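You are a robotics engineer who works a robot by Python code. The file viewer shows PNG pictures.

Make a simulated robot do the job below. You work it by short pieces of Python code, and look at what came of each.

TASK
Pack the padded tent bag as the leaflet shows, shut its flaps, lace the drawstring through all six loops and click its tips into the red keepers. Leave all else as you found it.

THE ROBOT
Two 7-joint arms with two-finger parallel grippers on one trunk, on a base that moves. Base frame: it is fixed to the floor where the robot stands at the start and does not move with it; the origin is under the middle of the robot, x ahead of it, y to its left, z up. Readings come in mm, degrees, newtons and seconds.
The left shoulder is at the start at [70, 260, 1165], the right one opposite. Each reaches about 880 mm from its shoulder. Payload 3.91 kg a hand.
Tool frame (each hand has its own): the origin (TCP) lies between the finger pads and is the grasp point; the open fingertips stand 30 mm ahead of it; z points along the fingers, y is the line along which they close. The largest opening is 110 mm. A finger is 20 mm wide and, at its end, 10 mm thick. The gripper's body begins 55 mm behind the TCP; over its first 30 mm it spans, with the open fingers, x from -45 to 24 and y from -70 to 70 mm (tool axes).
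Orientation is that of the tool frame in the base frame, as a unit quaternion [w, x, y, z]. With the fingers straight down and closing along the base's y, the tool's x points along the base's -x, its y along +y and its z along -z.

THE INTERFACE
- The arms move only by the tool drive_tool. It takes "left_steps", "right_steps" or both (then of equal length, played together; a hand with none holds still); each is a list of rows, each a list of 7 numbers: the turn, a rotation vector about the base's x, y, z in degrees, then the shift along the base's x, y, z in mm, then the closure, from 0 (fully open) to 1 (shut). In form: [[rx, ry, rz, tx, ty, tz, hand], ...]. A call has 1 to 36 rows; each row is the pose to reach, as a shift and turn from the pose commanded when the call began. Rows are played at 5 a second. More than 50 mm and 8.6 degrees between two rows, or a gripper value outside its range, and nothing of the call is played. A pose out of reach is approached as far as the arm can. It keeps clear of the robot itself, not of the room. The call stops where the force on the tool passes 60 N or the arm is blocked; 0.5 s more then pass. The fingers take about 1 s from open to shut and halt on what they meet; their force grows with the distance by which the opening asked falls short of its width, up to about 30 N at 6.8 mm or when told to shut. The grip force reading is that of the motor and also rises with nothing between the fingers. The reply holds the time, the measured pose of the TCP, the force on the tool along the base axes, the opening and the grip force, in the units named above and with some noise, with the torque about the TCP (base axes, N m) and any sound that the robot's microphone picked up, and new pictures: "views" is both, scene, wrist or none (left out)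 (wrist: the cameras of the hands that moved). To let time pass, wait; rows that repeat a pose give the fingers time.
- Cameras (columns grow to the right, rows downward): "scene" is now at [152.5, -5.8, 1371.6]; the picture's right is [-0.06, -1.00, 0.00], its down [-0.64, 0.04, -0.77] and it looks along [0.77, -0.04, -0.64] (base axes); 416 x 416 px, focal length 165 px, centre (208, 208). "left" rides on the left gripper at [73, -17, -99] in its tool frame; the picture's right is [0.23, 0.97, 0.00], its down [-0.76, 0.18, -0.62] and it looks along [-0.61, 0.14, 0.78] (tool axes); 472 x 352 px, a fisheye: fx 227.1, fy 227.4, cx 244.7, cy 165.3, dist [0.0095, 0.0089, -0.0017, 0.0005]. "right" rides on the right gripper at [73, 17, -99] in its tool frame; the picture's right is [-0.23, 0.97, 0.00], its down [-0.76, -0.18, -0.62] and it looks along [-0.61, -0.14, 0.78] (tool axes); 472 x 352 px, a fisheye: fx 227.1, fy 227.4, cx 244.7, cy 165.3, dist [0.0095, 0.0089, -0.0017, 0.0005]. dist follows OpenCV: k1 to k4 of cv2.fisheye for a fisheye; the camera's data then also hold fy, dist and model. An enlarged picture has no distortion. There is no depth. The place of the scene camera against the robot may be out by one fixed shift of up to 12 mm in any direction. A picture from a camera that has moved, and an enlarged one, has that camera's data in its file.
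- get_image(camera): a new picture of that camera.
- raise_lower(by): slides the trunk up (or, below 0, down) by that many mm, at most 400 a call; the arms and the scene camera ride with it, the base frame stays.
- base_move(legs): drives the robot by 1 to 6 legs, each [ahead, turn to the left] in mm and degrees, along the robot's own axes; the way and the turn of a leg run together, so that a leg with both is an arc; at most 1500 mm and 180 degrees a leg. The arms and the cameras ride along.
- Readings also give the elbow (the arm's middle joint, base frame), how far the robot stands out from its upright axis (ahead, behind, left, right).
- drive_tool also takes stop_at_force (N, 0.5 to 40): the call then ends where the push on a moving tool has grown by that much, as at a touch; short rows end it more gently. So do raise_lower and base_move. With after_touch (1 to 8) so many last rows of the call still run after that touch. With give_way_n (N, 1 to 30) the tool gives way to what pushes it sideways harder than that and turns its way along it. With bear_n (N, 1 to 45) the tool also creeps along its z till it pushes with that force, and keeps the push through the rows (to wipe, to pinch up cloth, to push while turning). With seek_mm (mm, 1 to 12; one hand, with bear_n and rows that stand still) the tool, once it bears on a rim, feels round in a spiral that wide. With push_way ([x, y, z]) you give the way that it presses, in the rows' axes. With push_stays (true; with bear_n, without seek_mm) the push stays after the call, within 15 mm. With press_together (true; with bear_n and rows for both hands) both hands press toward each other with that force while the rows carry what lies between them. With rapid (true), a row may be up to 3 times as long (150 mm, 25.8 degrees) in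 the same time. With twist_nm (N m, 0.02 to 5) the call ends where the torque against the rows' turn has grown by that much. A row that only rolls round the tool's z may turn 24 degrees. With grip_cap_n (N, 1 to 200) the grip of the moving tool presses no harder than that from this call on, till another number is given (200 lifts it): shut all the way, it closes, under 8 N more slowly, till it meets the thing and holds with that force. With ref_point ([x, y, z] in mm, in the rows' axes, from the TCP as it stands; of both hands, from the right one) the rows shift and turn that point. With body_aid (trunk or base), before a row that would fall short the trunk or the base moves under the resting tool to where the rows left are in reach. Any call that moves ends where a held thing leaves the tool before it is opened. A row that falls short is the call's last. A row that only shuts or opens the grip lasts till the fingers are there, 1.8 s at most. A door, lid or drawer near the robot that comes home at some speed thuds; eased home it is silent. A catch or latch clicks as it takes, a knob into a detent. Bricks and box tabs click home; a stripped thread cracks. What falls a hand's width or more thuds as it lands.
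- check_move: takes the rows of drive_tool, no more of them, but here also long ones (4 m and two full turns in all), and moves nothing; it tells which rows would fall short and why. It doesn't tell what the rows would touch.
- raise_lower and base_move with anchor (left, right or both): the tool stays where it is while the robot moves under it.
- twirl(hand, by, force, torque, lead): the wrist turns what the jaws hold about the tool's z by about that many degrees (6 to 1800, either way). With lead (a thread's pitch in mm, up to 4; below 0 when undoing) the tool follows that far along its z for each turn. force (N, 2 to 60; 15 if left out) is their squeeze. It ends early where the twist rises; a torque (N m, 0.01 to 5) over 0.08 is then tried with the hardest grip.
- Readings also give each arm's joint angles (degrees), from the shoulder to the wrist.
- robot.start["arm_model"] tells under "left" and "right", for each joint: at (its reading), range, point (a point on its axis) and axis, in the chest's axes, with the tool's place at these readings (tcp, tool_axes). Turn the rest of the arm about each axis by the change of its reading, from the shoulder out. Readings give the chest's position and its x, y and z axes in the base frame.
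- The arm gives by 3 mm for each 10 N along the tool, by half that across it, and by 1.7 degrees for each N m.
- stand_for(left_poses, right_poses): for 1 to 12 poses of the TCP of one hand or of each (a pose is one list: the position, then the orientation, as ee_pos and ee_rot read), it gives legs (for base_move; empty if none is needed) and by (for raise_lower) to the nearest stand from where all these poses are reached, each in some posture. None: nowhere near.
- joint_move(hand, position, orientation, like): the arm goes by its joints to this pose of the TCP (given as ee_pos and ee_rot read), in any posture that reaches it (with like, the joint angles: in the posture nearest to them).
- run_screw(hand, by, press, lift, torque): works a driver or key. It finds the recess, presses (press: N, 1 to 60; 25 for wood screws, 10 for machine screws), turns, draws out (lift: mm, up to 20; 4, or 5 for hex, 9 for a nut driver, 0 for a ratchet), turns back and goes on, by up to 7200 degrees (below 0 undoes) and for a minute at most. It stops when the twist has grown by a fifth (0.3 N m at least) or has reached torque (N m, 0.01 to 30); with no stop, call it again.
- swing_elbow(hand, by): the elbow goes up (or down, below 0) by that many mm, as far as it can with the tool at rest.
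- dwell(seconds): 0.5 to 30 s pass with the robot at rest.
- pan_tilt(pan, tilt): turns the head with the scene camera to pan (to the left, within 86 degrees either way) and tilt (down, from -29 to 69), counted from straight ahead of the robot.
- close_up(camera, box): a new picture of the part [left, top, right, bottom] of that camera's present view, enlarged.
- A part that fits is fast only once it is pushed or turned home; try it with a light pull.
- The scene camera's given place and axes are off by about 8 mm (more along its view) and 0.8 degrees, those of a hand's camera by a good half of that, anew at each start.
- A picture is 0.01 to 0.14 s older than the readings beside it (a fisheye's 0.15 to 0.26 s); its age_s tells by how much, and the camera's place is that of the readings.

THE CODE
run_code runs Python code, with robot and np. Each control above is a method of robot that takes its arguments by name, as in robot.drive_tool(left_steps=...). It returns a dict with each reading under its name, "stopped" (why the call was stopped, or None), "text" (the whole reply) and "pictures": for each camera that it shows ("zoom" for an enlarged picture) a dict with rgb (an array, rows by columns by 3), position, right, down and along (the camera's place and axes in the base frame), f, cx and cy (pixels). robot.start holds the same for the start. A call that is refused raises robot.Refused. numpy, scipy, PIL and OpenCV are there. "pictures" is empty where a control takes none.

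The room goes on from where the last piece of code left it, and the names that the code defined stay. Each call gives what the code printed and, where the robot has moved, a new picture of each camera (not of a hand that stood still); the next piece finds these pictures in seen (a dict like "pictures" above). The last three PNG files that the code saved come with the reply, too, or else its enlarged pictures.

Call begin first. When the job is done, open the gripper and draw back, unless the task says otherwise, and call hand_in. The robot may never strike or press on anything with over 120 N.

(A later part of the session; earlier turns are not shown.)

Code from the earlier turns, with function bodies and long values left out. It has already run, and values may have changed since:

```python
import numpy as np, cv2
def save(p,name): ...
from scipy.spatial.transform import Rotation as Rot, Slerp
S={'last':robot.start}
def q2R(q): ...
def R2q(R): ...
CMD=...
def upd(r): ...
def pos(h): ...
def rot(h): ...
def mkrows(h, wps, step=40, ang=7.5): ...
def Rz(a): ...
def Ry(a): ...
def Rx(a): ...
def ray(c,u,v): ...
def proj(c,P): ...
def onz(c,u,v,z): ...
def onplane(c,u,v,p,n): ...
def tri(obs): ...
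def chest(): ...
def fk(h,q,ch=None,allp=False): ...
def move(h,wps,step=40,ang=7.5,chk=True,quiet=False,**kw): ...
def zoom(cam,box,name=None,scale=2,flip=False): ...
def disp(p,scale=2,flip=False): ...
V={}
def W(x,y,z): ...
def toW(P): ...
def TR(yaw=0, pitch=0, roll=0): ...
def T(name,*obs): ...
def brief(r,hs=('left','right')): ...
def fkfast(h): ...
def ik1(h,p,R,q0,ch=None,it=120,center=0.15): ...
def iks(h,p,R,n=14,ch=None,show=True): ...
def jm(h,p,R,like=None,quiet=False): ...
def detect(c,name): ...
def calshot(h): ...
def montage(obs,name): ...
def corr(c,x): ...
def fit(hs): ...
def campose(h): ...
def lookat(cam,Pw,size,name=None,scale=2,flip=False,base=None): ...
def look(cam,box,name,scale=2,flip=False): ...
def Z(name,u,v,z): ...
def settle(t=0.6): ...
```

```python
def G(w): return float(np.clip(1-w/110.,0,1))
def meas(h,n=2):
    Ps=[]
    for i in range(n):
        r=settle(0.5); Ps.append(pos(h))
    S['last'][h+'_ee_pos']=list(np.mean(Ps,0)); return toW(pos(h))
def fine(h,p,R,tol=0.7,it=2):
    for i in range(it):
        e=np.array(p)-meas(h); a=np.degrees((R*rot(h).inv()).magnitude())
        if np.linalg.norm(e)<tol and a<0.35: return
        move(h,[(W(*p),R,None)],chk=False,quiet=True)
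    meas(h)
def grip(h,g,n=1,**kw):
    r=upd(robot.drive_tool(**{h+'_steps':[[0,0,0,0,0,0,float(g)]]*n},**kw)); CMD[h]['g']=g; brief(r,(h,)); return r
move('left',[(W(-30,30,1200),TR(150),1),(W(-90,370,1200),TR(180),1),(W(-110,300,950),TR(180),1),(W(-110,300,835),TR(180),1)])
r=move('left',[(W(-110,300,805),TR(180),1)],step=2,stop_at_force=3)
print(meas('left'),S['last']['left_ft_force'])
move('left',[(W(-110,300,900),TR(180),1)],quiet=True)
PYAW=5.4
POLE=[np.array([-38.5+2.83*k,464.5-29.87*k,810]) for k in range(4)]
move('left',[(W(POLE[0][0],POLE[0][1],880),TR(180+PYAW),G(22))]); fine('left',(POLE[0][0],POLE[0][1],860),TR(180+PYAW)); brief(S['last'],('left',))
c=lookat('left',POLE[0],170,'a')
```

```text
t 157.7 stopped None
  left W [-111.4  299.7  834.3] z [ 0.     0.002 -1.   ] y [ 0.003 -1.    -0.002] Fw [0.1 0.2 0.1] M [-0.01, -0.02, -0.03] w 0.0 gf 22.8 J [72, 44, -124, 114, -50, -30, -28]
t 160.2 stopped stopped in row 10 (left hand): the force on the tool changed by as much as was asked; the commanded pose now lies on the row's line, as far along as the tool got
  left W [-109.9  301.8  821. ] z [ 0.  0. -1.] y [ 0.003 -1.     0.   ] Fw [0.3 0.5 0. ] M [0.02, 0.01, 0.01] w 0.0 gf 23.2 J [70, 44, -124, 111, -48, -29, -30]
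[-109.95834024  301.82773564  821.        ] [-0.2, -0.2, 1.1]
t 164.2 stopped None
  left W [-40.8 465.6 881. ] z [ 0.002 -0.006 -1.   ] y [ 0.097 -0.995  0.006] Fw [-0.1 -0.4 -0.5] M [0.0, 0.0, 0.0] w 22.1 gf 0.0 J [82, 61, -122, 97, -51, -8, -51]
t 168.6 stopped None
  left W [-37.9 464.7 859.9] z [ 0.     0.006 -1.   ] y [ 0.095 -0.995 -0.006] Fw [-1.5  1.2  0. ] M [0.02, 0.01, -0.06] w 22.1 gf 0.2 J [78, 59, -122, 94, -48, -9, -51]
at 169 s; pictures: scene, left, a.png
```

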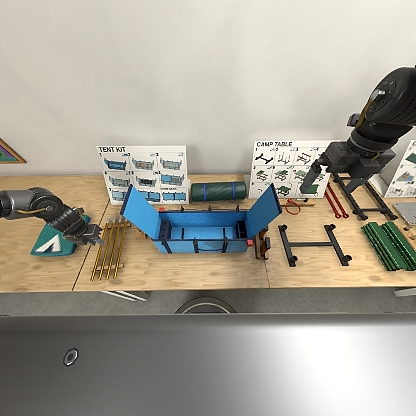

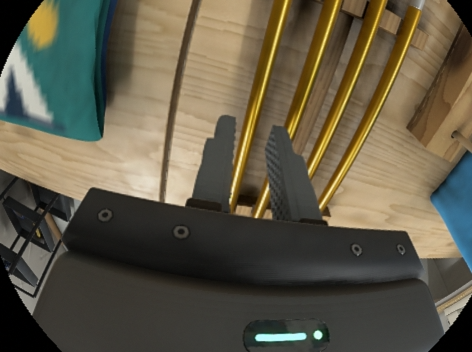

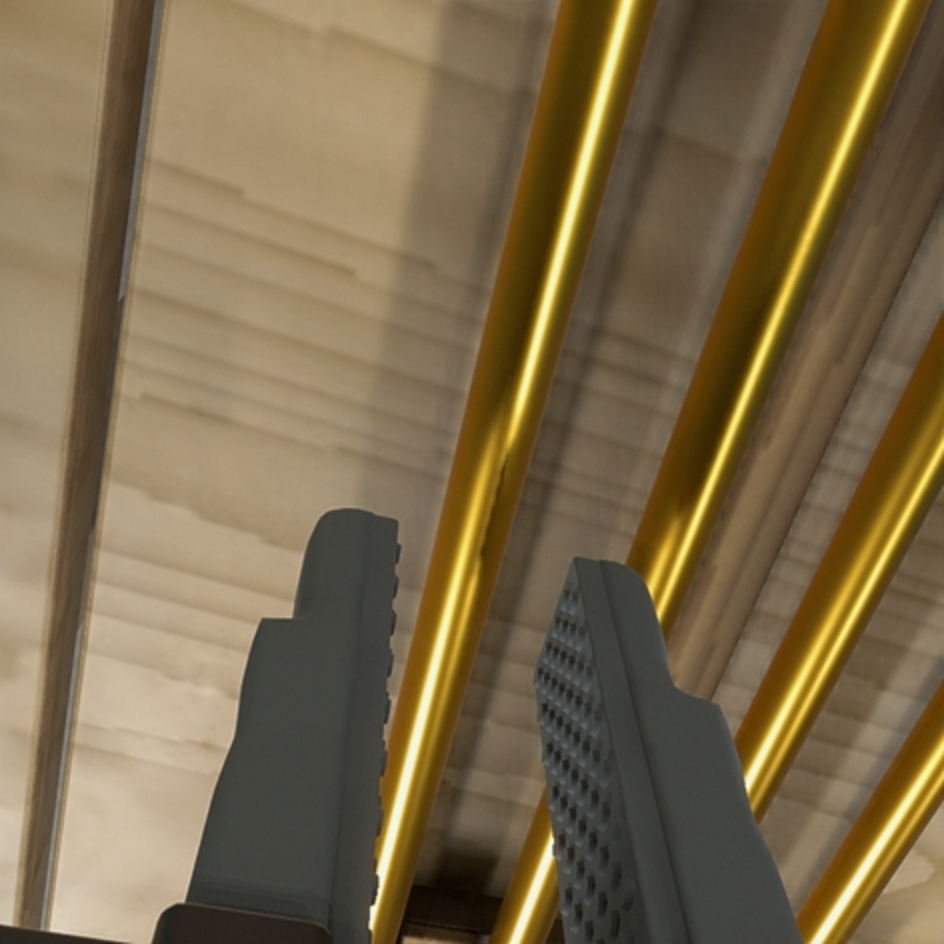

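```python
def toT(c,P): return c['tR'].inv().apply(np.array(P)-c['tp'])
def onTool(name,u,v,axis,val):
    c=V[name]; n=c['tR'].as_matrix()[:,axis]; return np.round(toT(c,onplane(c,u,v,c['tp']+n*val,n)),1)
print(onTool('a',398,519,2,30),onTool('a',575,558,2,30),onTool('a',533,675,2,30))
print(onTool('a',398,519,0,10),onTool('a',575,558,0,10),onTool('a',262,619,0,10),onTool('a',718,704,0,10),onTool('a',295,617,0,10))
for uv in [(608,0),(463,560),(412,770)]: 
    p=Z('a',*uv,812); print(p, 'off', p[1]-(POLE[0][1]+(p[0]-POLE[0][0])*np.tan(np.radians(PYAW))))
print(Z('a',560,0,812),Z('a',657,0,812))
```

```text
[  7.6 -11.4  30. ] [ 7. 13. 30.] [-12.5  12.4  30. ]
[ 10.  -11.7  25.2] [10.  11.4 23.9] [ 10.  -25.1  -3.6] [10.  24.6 -4.2] [ 10.  -21.9  -2.1]
[ 28.2 470.2 812. ] off -0.6050063396581322
[-43.5 463.7 812. ] off -0.3273608441036231
[-85.7 459.2 812. ] off -0.83828636833789
[ 26.6 475.4 812. ] [ 29.9 465.  812. ]
at 169 s; pictures: none, as the robot has not moved
```

```python
p=POLE[0]+[0,-0.4,0]
r=move('left',[(W(p[0],p[1],835),TR(180+PYAW),G(22))],step=5,stop_at_force=4)
grip('left',1,2)
r=move('left',[(W(p[0],p[1],870),None,1)],step=8)
settle(); brief(S['last'],('left',))
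c=lookat('left',toW(pos('left'))+[20,0,-25],170,'a')
```

```text
t 170.1 stopped None
  left W [-35.7 463.7 832.2] z [-0.    -0.004 -1.   ] y [ 0.095 -0.995  0.004] Fw [ 0.2 -0.   0.1] M [0.0, 0.02, -0.02] w 22.1 gf 0.1 J [76, 56, -124, 90, -43, -8, -52]
t 170.8 stopped None
  left W [-35.7 463.7 832. ] z [-0.    -0.004 -1.   ] y [ 0.095 -0.995  0.004] Fw [ 0.7 -0.3  0. ] M [0.04, 0.01, 0.0] w 9.8 gf 29.7 J [76, 56, -124, 90, -44, -7, -52]
t 172.2 stopped None
  left W [-39.5 464.9 871.5] z [-0.    -0.004 -1.   ] y [ 0.095 -0.995  0.004] Fw [0.9 0.6 1.8] M [0.0, 0.01, -0.01] w 9.8 gf 30.2 J [81, 60, -123, 96, -49, -8, -51]
t 172.8 stopped None
  left W [-39.2 464.8 871.6] z [-0.    -0.004 -1.   ] y [ 0.095 -0.995  0.004] Fw [-0.1 -0.8 -0.6] M [0.01, 0.03, 0.0] w 9.8 gf 29.8 J [81, 60, -123, 96, -49, -8, -51]
at 173 s; pictures: scene, left, a.png
```

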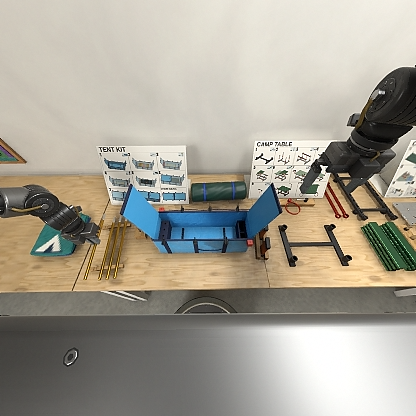

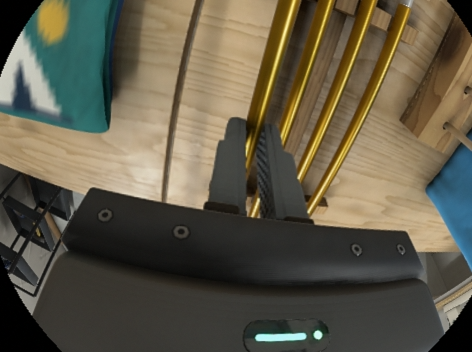

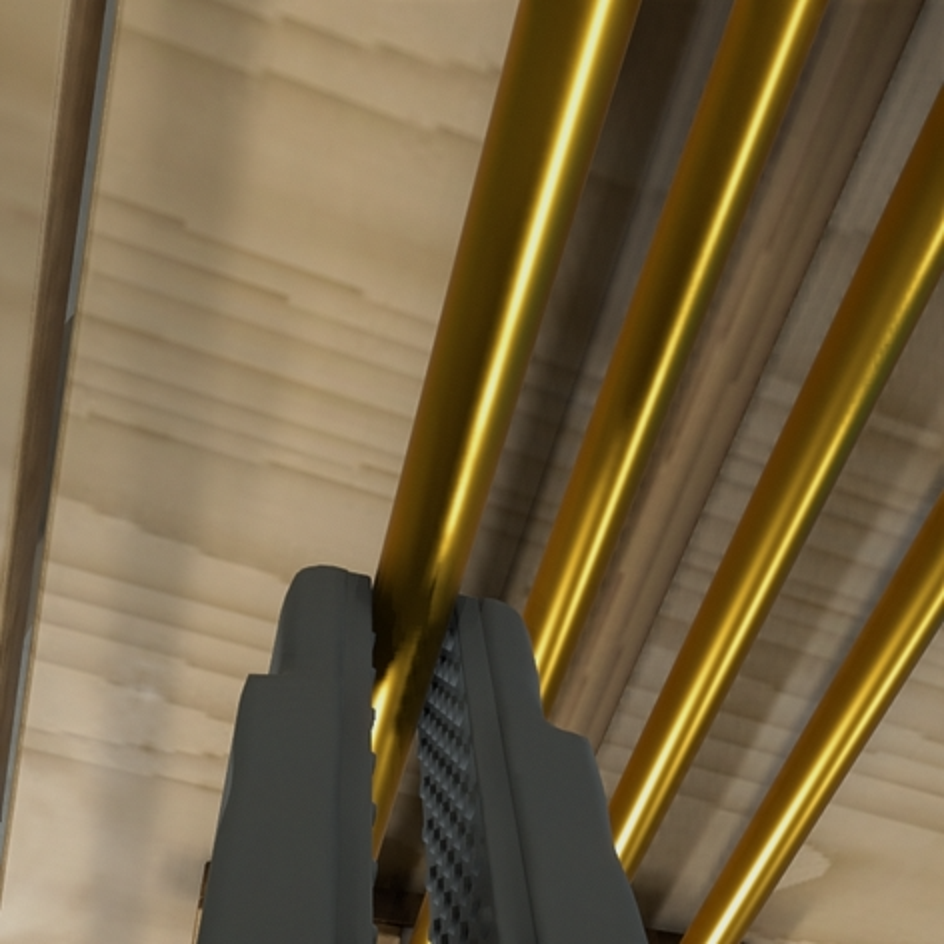

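```python
def sync(h,k=1.0):
    CMD[h]['p']=CMD[h]['p']+k*(pos(h)-CMD[h]['p']); CMD[h]['R']=Rot.from_rotvec(k*(rot(h)*CMD[h]['R'].inv()).as_rotvec())*CMD[h]['R']
def mkrows(h,wps,step=40,ang=7.5):
    if np.linalg.norm(CMD[h]['p']-pos(h))>6 or np.degrees((rot(h)*CMD[h]['R'].inv()).magnitude())>2: sync(h)
    p0=CMD[h]['p'];R0=CMD[h]['R']
    rows=[];pp=p0;Rp=R0;gp=CMD[h]['g']
    for (p,R,g) in wps:
        p=pp if p is None else np.array(p,float); R=Rp if R is None else R; g=gp if g is None else g
        d=np.linalg.norm(p-pp); a=np.degrees((R*Rp.inv()).magnitude())
        n=max(1,int(np.ceil(max(d/step,a/ang)-1e-6)))
        rv=(R*Rp.inv()).as_rotvec()
        for i in range(1,n+1):
            t=i/n
            Ri=Rot.from_rotvec(rv*t)*Rp
            rows.append(list((Ri*R0.inv()).as_rotvec(degrees=True))+list(pp+(p-pp)*t-p0)+[g])
        pp,Rp,gp=p,R,g
    return [[float(v) for v in r] for r in rows]
def after(h,rows,r):
    CMD[h]['g']=rows[-1][6]
    if r.get('stopped') or 'out of reach' in r['text']: sync(h)
    else:
        CMD[h]['p']=CMD[h]['p']+np.array(rows[-1][3:6]); CMD[h]['R']=Rot.from_rotvec(rows[-1][:3],degrees=True)*CMD[h]['R']
def move(h,wps,step=40,ang=7.5,chk=True,quiet=False,k=0.2,**kw):
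    rows=mkrows(h,wps,step,ang)
    if len(rows)>36:
        assert len(wps)>1,len(rows)
        m=len(wps)//2; r=move(h,wps[:m],step,ang,chk,True,k,**kw)
        if r.get('stopped'): brief(r,(h,)); return r
        return move(h,wps[m:],step,ang,chk,quiet,k,**kw)
    if chk:
        t=robot.check_move(**{h+'_steps':rows})['text']
        if 'every row is in reach' not in t:
            print('CHECK:',t); raise Exception('not in reach')
    r=upd(robot.drive_tool(**{h+'_steps':rows},**kw)); after(h,rows,r); sync(h,k)
    if not quiet or r.get('stopped') or 'heard' in r['text'] or 'sound' in r['text']: brief(r,(h,))
    return r
def fine(h,p,R,tol=0.7,it=3):
    for i in range(it):
        e=np.array(p)-meas(h); dR=R*rot(h).inv(); a=np.degrees(dR.magnitude())
        if np.linalg.norm(e)<tol and a<0.35: return
        sync(h); move(h,[(W(*p),R,None)],step=10,chk=False,quiet=True,k=0)
    meas(h)
for h in CMD: sync(h)
move('left',[(W(-39,465,1190),None,1),(W(-10,60,1210),TR(90),1),(W(0,-5,1150),TR(90),1),(W(0,-5,970),TR(90),1)],step=35)
settle(); c=lookat('left',(0,0,870),300,'a'); c=lookat('scene',(0,0,930),150,'b')
```

```text
t 180.3 stopped None
  left W [ -0.4  -5.5 971.1] z [ 0.003  0.003 -1.   ] y [-1.    -0.002 -0.003] Fw [ 0.3 -0.5 -0.1] M [-0.03, -0.02, -0.06] w 9.8 gf 29.9 J [98, -6, -126, 95, -53, 4, -80]
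at 181 s; pictures: scene, left, a.png, b.png
```

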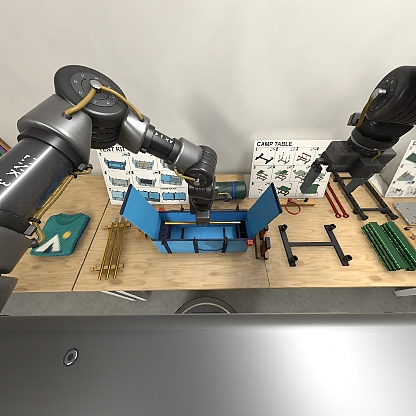

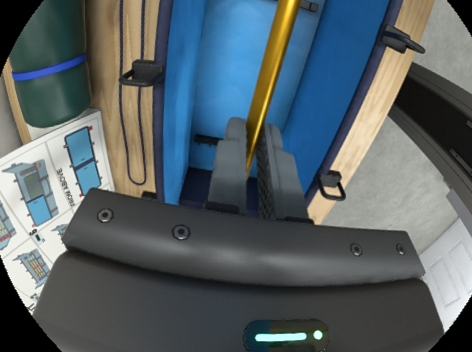

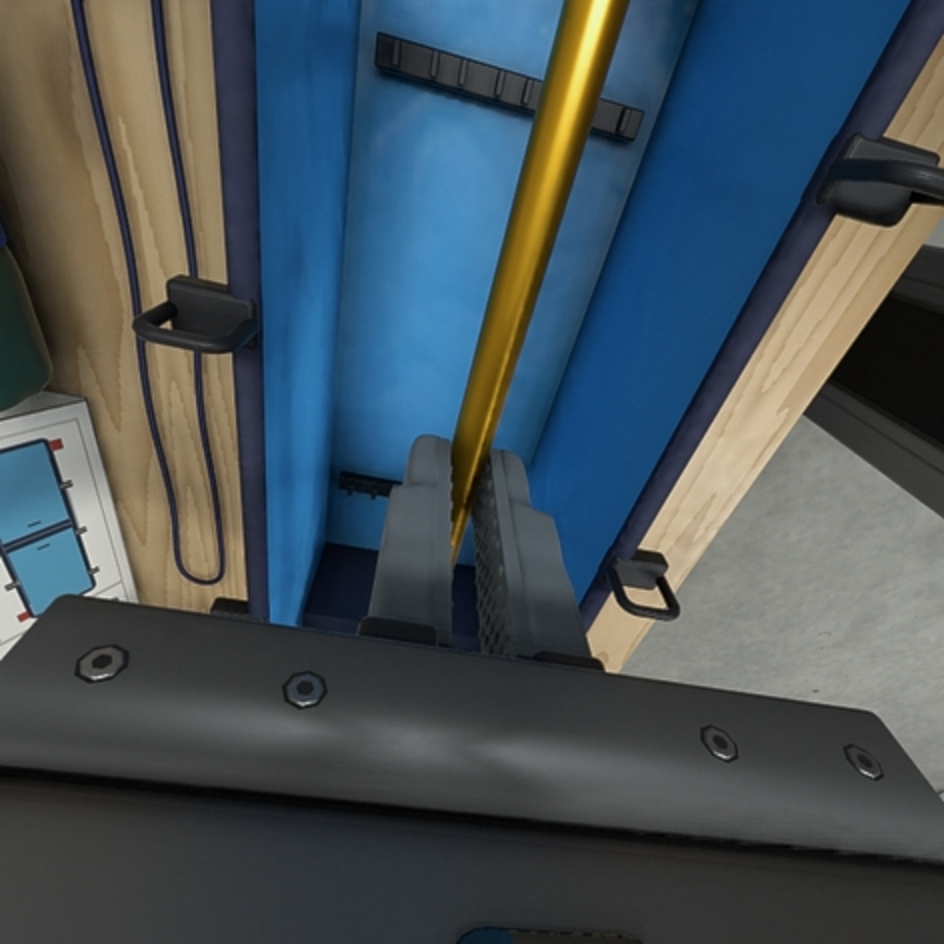

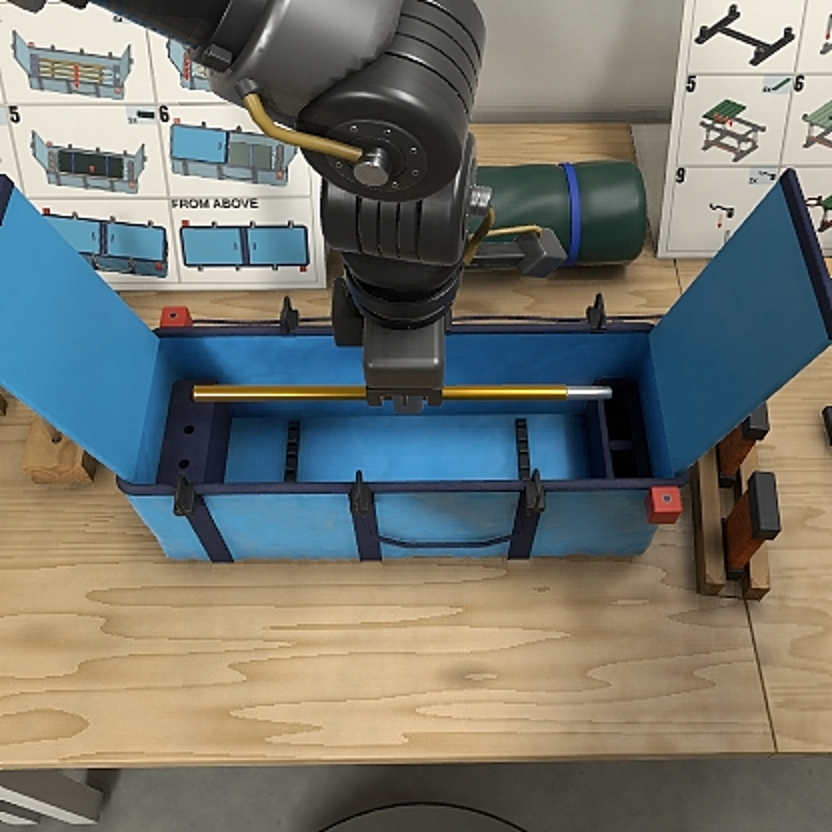

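```python
print('body',onTool('a',58,597,2,-55),onTool('a',872,712,2,-55))
print('rail',Z('a',377,51,802),Z('a',639,126,802))
print('fins',[Z('a',u,v,808)[:2] for u,v in [(389,58),(435,68),(463,75),(501,85),(528,93),(624,122)]])
print('rim',Z('a',257,150,925),Z('a',266,550,925),Z('a',760,272,925),Z('a',620,540,925))
print('pole',onTool('a',595,0,2,20),onTool('a',483,420,2,20))
def polepose(x,y,z,tilt):
    # pole axis at (x,y,z), tool leaning so that its body goes toward -x for tilt>0
    R=TR(90,tilt); return W(x,y,z)-R.apply([0,0,20]),R
p,R=polepose(13.4,-4,872,7.5)
move('left',[(p,R,1)],step=20); fine('left',toW(p),R)
c=lookat('scene',(0,0,900),100,'b'); c=lookat('left',(0,-30,830),250,'a')
```

```text
body [ 18.5 -58.  -55. ] [ 17.4  55.3 -55. ]
rail [  54.7 -100.   802. ] [ -54.9 -100.8  802. ]
fins [array([ 49.2, -98.5]), array([ 31.5, -99.5]), array([ 20.5, -99.8]), array([   5.3, -100.2]), array([  -5.8, -100.2]), array([ -46.6, -100. ])]
rim [ 63.8 -66.1 925. ] [ 64.   55.6 925. ] [-63.7 -68.1 925. ] [-65.9  22.6 925. ]
pole [93.4 -1.6 20. ] [18.9 -1.1 20. ]
t 182.2 stopped None
  left W [ 12.9  -4.3 890.8] z [ 0.132  0.003 -0.991] y [-0.991  0.001 -0.132] Fw [-0.3  0.2  0.6] M [0.0, -0.01, 0.03] w 9.8 gf 30.8 J [84, -6, -125, 87, -56, -12, -86]
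at 188 s; pictures: scene, left, b.png, a.png
```

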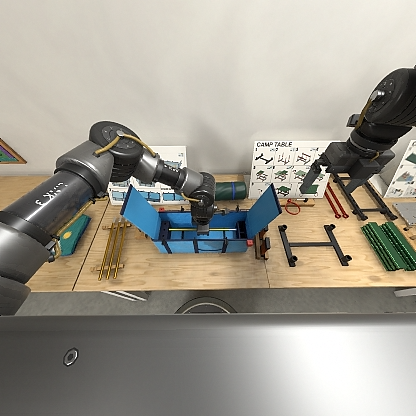

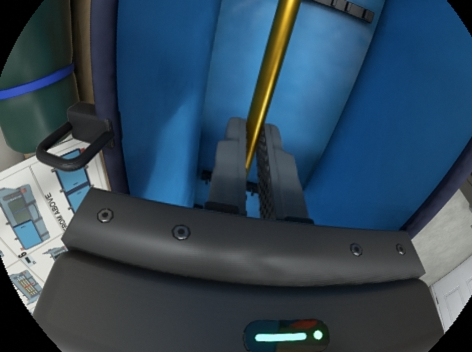

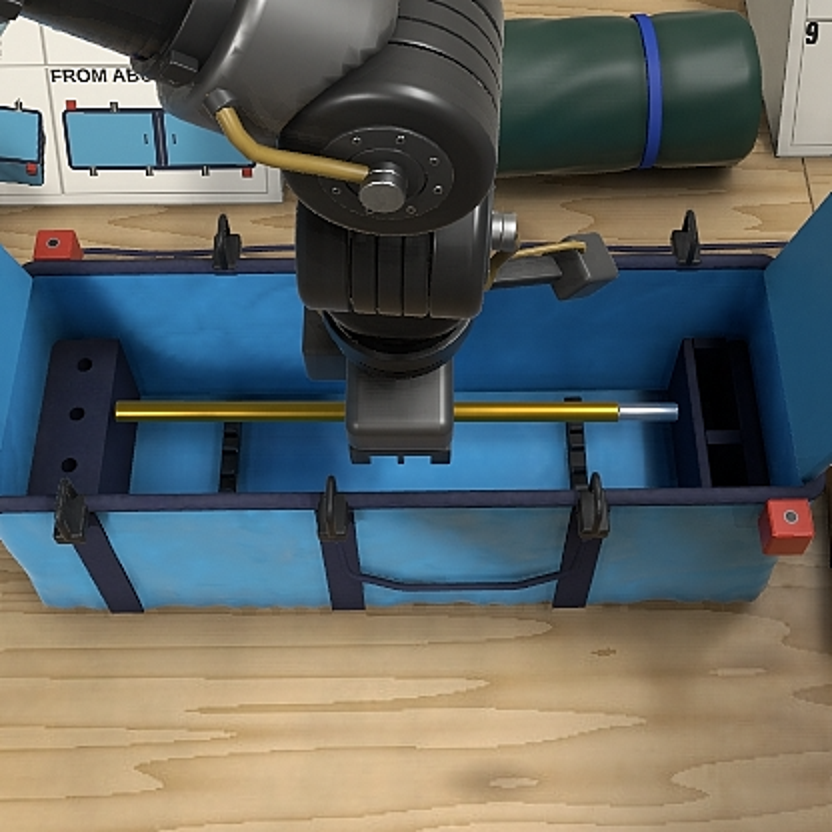

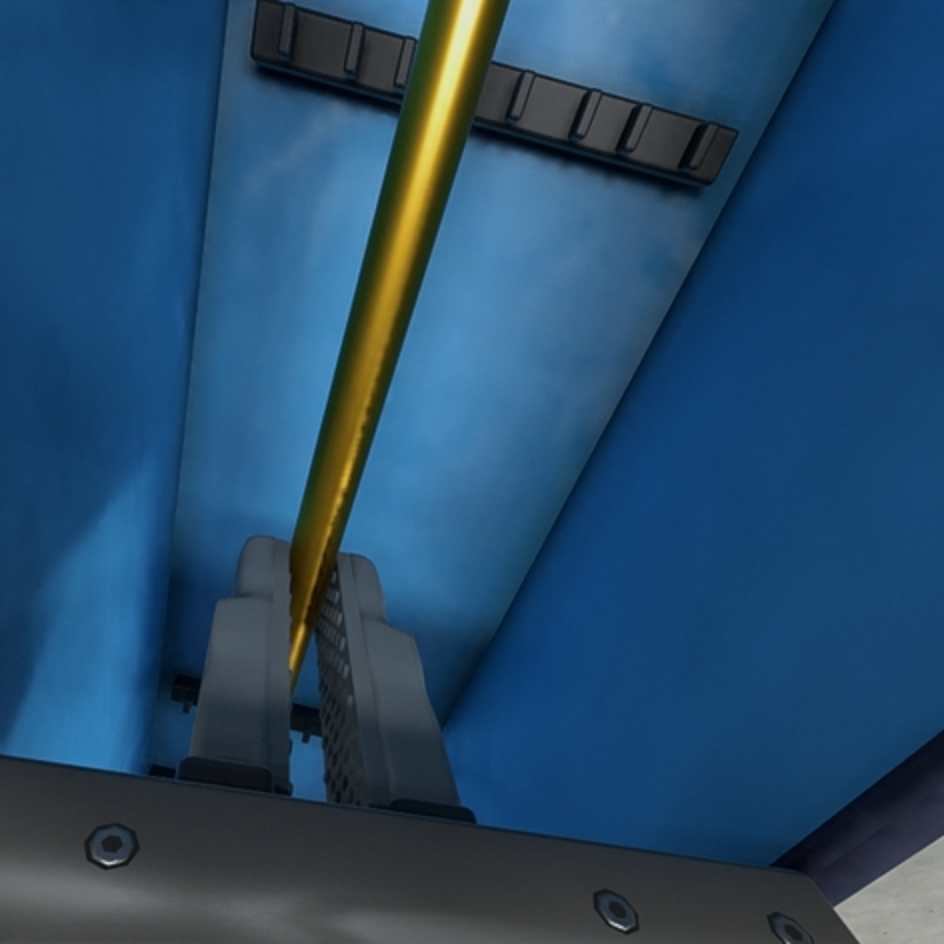

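```python
print('fins',[Z('a',u,v,808)[:2] for u,v in [(287,30),(354,45),(405,62),(523,96),(589,114),(638,128),(707,146)]])
p,R=polepose(12.6,-7,850,7.5)
r=move('left',[(p,R,1)],step=4,stop_at_force=4)
if not r['stopped']:
    fine('left',toW(p),R)
    p,R=polepose(12.6,-7,818,7.5)
    r=move('left',[(p,R,1)],step=3,stop_at_force=4)
settle(); brief(S['last'],('left',))
c=lookat('scene',(0,0,900),100,'b'); c=lookat('left',(0,-30,810),300,'a')
```

```text
fins [array([  47.5, -100.5]), array([  32.5, -101. ]), array([  20.8, -100.5]), array([  -6.2, -100.3]), array([ -21.4, -100.4]), array([ -32.8, -100.3]), array([ -48.8, -100.5])]
t 189.5 stopped None
  left W [ 10.8  -5.6 870.3] z [ 0.129  0.003 -0.992] y [-0.992  0.003 -0.129] Fw [-0.5  0.1 -0.3] M [0.0, -0.01, -0.01] w 9.8 gf 29.6 J [82, -7, -126, 84, -55, -12, -88]
t 197.6 stopped None
  left W [ 10.4  -7.4 839.6] z [ 0.128  0.005 -0.992] y [-0.992  0.003 -0.128] Fw [-1.2  0.7 -0.3] M [0.0, 0.0, 0.01] w 9.8 gf 30.0 J [77, -7, -126, 79, -54, -14, -92]
t 198.2 stopped None
  left W [ 10.4  -7.5 839.8] z [ 0.128  0.005 -0.992] y [-0.992  0.003 -0.128] Fw [-0.3  0.7  0.4] M [0.02, -0.01, 0.0] w 9.8 gf 30.0 J [77, -7, -126, 79, -54, -14, -92]
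at 198 s; pictures: scene, left, b.png, a.png
```

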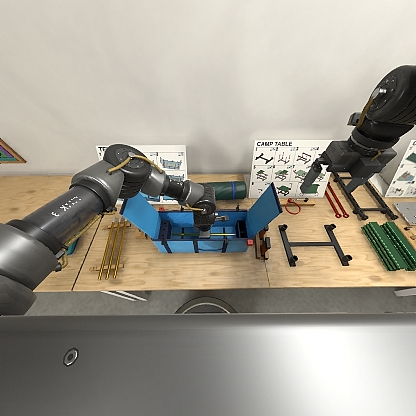

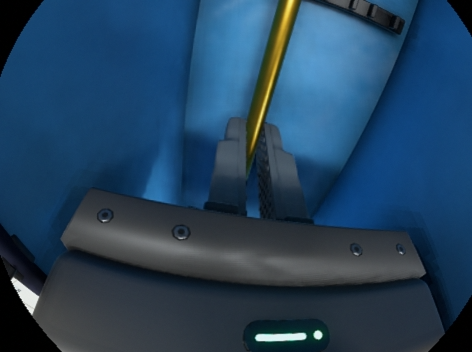

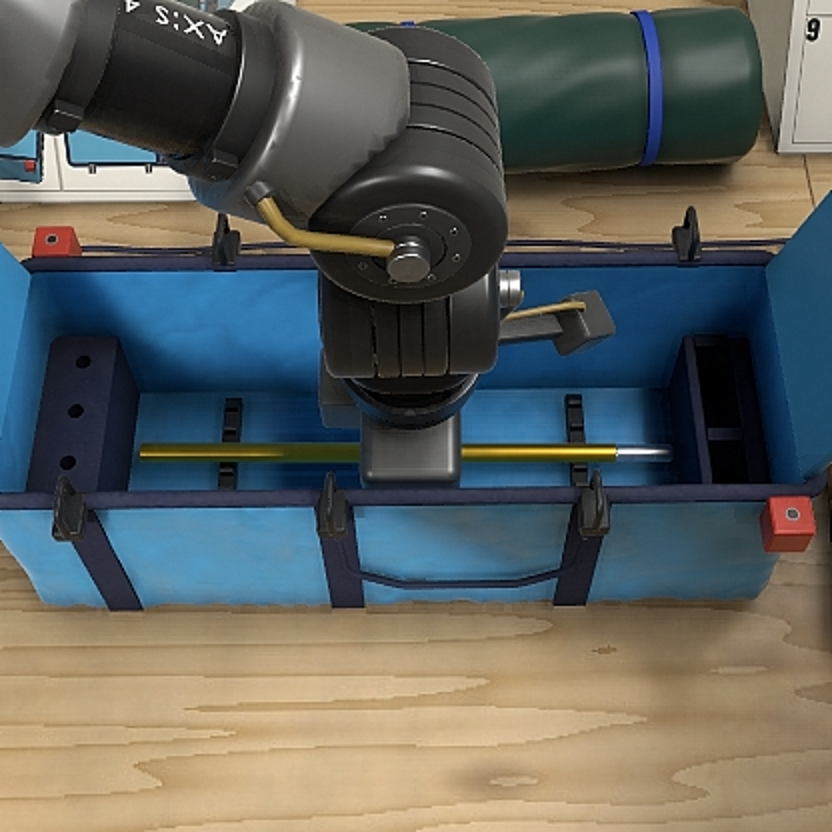

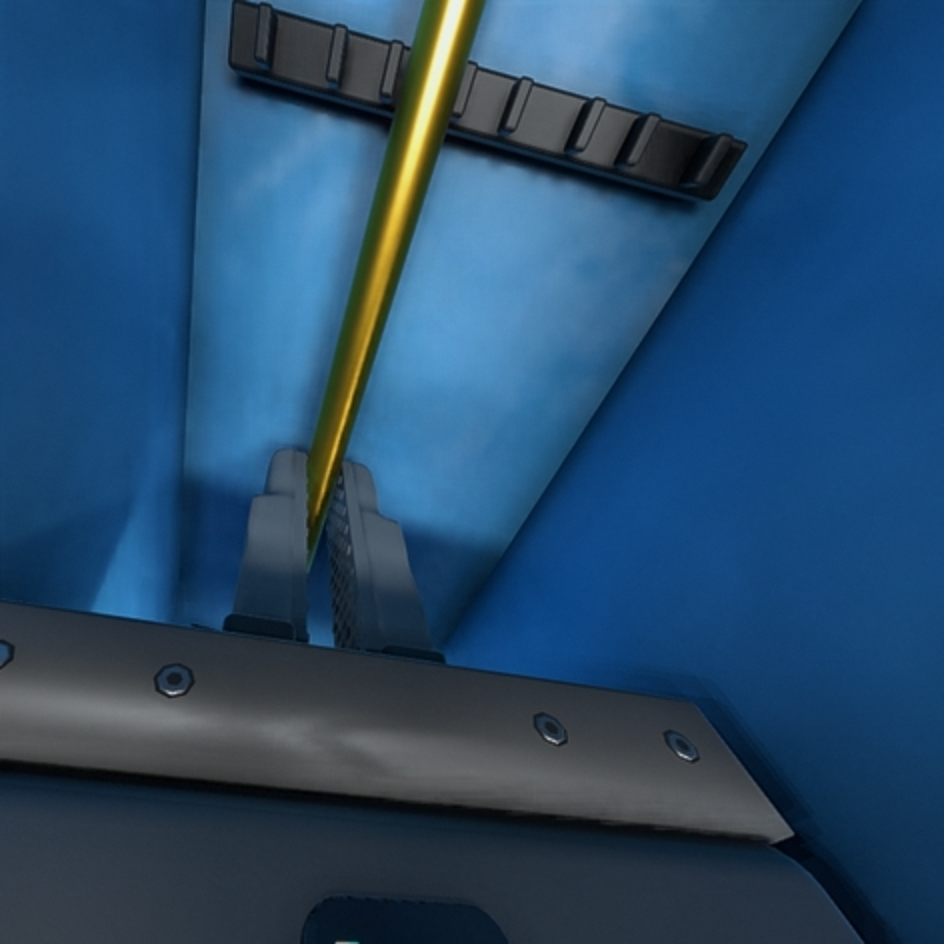

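```python
p,R=polepose(12.6,-7,798,7.5)
r=move('left',[(p,R,1)],step=1.5,stop_at_force=5)
print(r['text'])
settle(); brief(S['last'],('left',))
c=lookat('left',(0,-30,810),300,'a')
```

```text
t 199.7 stopped stopped in row 5 (left hand): the force on the tool changed by as much as was asked; the commanded pose now lies on the row's line, as far along as the tool got
  left W [  9.8  -5.5 835.4] z [ 0.128  0.005 -0.992] y [-0.992 -0.003 -0.128] Fw [ 0.5  3.2 -0.8] M [-0.02, 0.0, 0.2] w 9.8 gf 30.1 J [77, -7, -126, 79, -54, -14, -92]
  !! heard: snap
time_s: 199.7
left_ee_pos: [676.9, -167.0, 835.4]
left_ee_rot: [-0.05, 0.755, -0.653, 0.04]
left_ft_force: [0.0, 3.2, -0.8]
left_moment: [-0.02, 0.0, 0.2]
left_width: 9.8
left_grip_force: 30.1
left_joint angles: [76.6, -6.9, -125.7, 78.7, -54.3, -14.2, -92.4]
left_elbow: [609.8, 9.9, 1237.2]
right_ee_pos: [671.9, -496.3, 1221.9]
right_ee_rot: [0.001, 0.997, 0.073, 0.002]
right_ft_force: [-0.2, 0.3, 0.5]
right_moment: [0.02, 0.01, -0.01]
right_width: 109.8
right_grip_force: 0.0
right_joint angles: [135.9, 46.4, -123.5, 128.8, -72.7, 24.6, -13.1]
right_elbow: [564.2, -709.5, 1533.2]
left joints allow a turn about the tool's z of: [90.0, -290.0]
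trunk travel left (down, up): [-853.0, 87.0]
robot x, y, heading: [217.3, -236.2, 8.5]
stands out: [515.0, 284.0, 324.0, 595.0]
chest position: [217.6, -238.9, 1340.9]
chest axes: [[0.9894, 0.1452, -0.0001], [-0.1452, 0.9894, -0.0001], [0.0001, 0.0001, 1.0]]
head pan, tilt: [-0.1, 55.0]
heard: snap
stopped in row 5 (left hand): the force on the tool changed by as much as was asked; the commanded pose now lies on the row's line, as far along as the tool got
t 200.3 stopped None
  left W [  9.8  -5.5 835.4] z [ 0.128  0.005 -0.992] y [-0.992 -0.003 -0.128] Fw [-1.   2.5 -2.1] M [-0.07, 0.0, 0.03] w 9.8 gf 29.4 J [77, -7, -126, 79, -54, -14, -92]
at 200 s; pictures: scene, left, a.png
```

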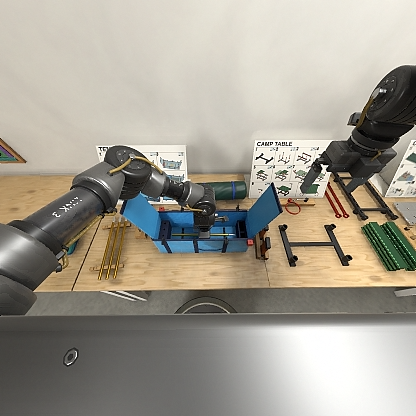

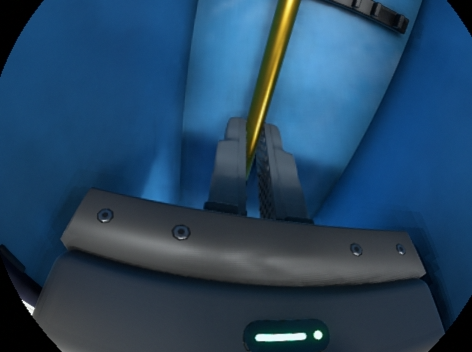

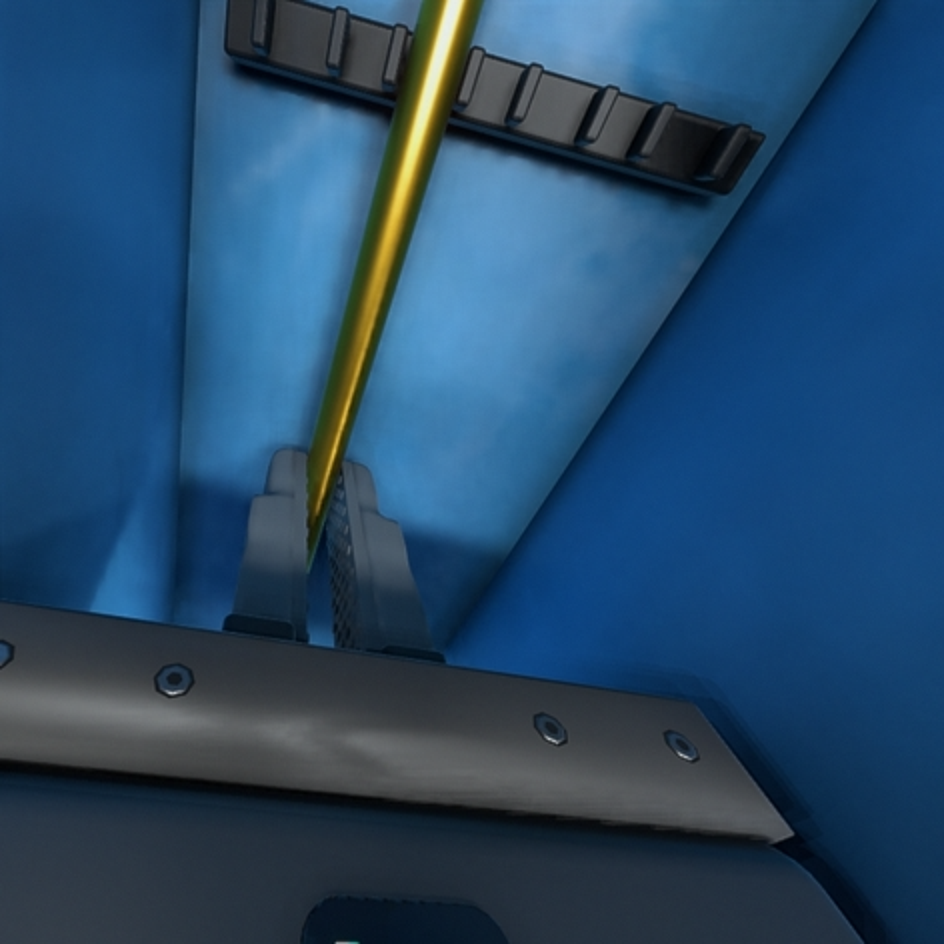

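```python
grip('left',G(20),2)
p,R=polepose(12.6,-5,900,7.5)
r=move('left',[(p,R,None)],step=6,stop_at_force=6)
move('left',[(W(0,-5,1000),TR(90),None)],quiet=True); settle()
c=lookat('scene',(0,0,880),100,'b'); c=lookat('left',(0,0,810),250,'a')
```

```text
t 201.1 stopped None
  left W [ 10.   -5.6 835.3] z [ 0.127 -0.004 -0.992] y [-0.992  0.005 -0.127] Fw [-0.1  0.4  0. ] M [0.04, -0.01, 0.01] w 19.6 gf 0.0 J [77, -6, -126, 79, -54, -14, -93]
t 204.9 stopped None
  left W [  8.5  -6.4 919.2] z [ 0.137 -0.003 -0.991] y [-0.991  0.006 -0.137] Fw [-0.1  0.3  0.1] M [0.0, -0.01, 0.02] w 19.6 gf 0.1 J [86, -4, -120, 92, -61, -13, -85]
at 207 s; pictures: scene, left, b.png, a.png
```

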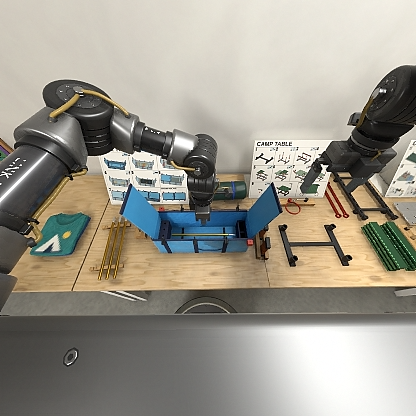

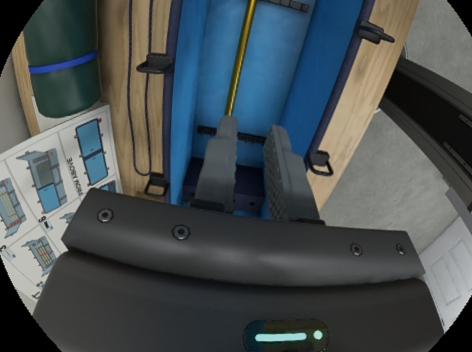

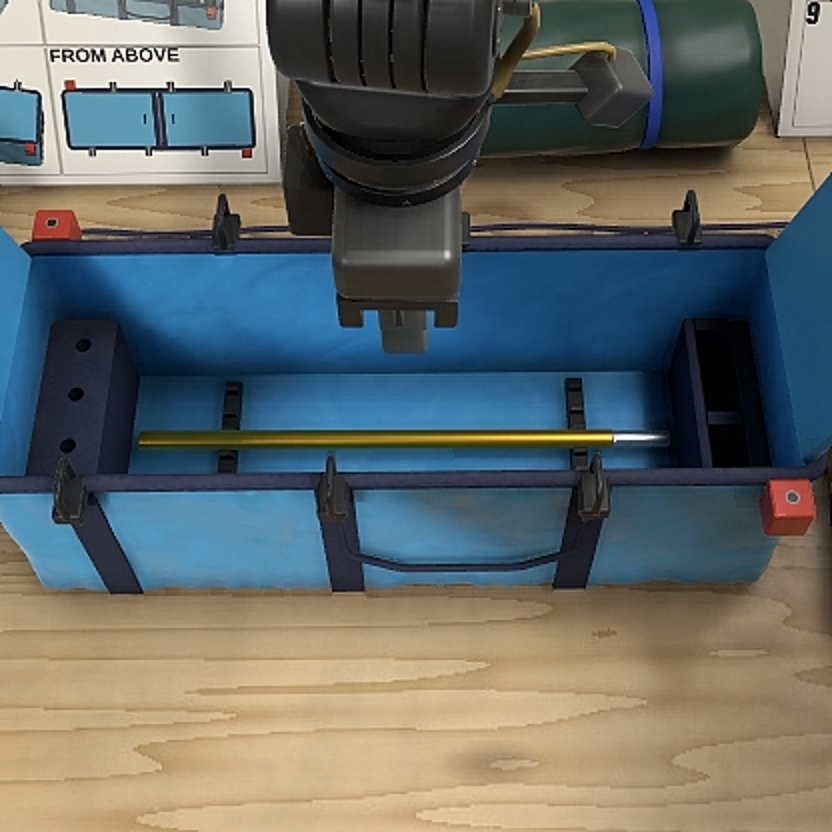

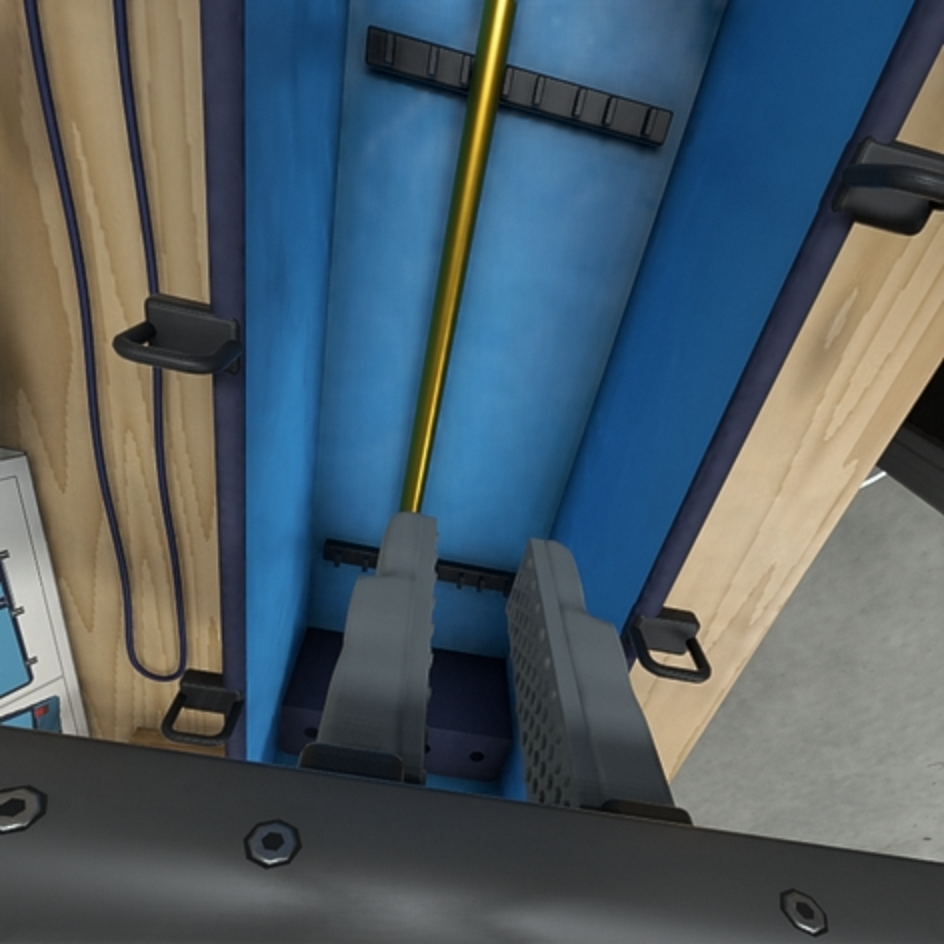

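```python
def toPole(k,g):
    p=POLE[k]+[0,-0.4,0]
    move('left',[(W(0,0,1180),TR(90),g),(W(-10,80,1200),TR(110),g),(W(-38,p[1],1190),TR(180+PYAW),g),(W(p[0],p[1],865),TR(180+PYAW),g)],step=40,quiet=True)
    fine('left',(p[0],p[1],857),TR(180+PYAW)); return p
p=toPole(1,1)
r=move('left',[(W(p[0],p[1],840),None,1)],step=1,stop_at_force=2.5)
print(meas('left'),S['last']['left_ft_force'])
move('left',[(W(p[0],p[1],860),None,G(22))],step=5)
```

```text
t 222.4 stopped stopped in row 16 (left hand): the force on the tool changed by as much as was asked; the commanded pose now lies on the row's line, as far along as the tool got
  left W [-37.1 432.4 841.9] z [ 0.  0. -1.] y [ 0.099 -0.995  0.   ] Fw [ 0.7  0.1 -0.1] M [-0.01, 0.03, -0.05] w 0.2 gf 23.3 J [76, 55, -122, 94, -46, -11, -48]
[-37.08884678 432.36259468 841.9       ] [0.0, -0.1, 1.1]
t 224.6 stopped None
  left W [-36.  435.9 861.4] z [ 0.  0. -1.] y [ 0.099 -0.995  0.   ] Fw [-0.1 -0.3  0.6] M [0.02, 0.0, -0.01] w 21.8 gf 0.1 J [78, 57, -122, 97, -49, -11, -47]
at 225 s; pictures: scene, left
```

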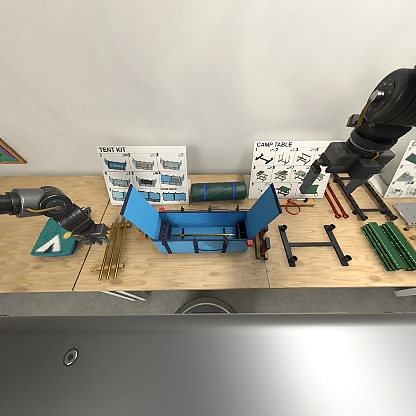

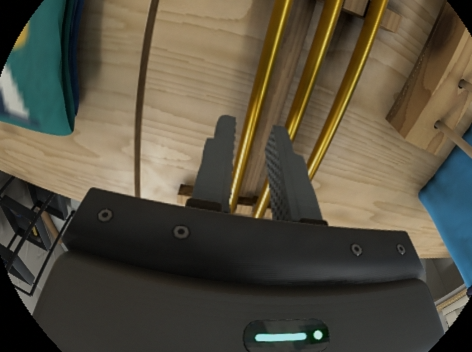

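```python
def polepose(x,y,z,tilt,off=25):
    R=TR(90,tilt); return W(x,y,z)-R.apply([0,0,off]),R
def gripPole(k):
    p=POLE[k]+[0,-0.4,0]
    fine('left',(p[0],p[1],850),TR(180+PYAW))
    r=move('left',[(W(p[0],p[1],833),None,G(22))],step=3,stop_at_force=4,quiet=True); assert not r['stopped']
    fine('left',(p[0],p[1],832.3),TR(180+PYAW),tol=1.0)
    grip('left',1,2); q=meas('left'); assert 8<S['last']['left_width']<12
    move('left',[(W(p[0],p[1],870),None,1)],step=8,quiet=True)
    move('left',[(W(p[0],p[1],1190),None,1),(W(-10,60,1210),TR(90),1),(W(0,-3,1150),TR(90),1),(W(0,-3,990),TR(90),1)],step=35)
    return q[0]-p[0],q[2]-807
dx,off=gripPole(1); print(dx,off)
p,R=polepose(40.0,-1.5-dx,880,21.5,off)
move('left',[(p,R,1)],step=20,ang=4); fine('left',toW(p),R)
c=lookat('scene',(0,0,900),100,'b'); c=lookat('left',(0,-30,830),300,'a')
```

```text
t 238.7 stopped None
  left W [-34.8 434.4 830.5] z [-0.004  0.    -1.   ] y [ 0.089 -0.996 -0.   ] Fw [-0.3  0.1 -0.5] M [-0.02, 0.0, 0.04] w 9.6 gf 29.9 J [74, 54, -122, 92, -46, -10, -49]
t 248.0 stopped None
  left W [  1.5  -2.4 989.2] z [-0.004  0.002 -1.   ] y [-1.     0.001  0.004] Fw [ 0.1  0.2 -0.3] M [0.02, 0.03, 0.0] w 9.6 gf 29.8 J [99, -5, -125, 96, -54, 5, -80]
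0.8357721873785309 23.499999999999886
t 249.6 stopped None
  left W [ 31.9  -2.  901. ] z [ 0.365  0.007 -0.931] y [-0.931  0.003 -0.365] Fw [ 0.2  0.1 -0.2] M [0.0, 0.02, 0.03] w 9.6 gf 29.8 J [84, -7, -126, 92, -59, -28, -81]
at 255 s; pictures: scene, left, b.png, a.png
```

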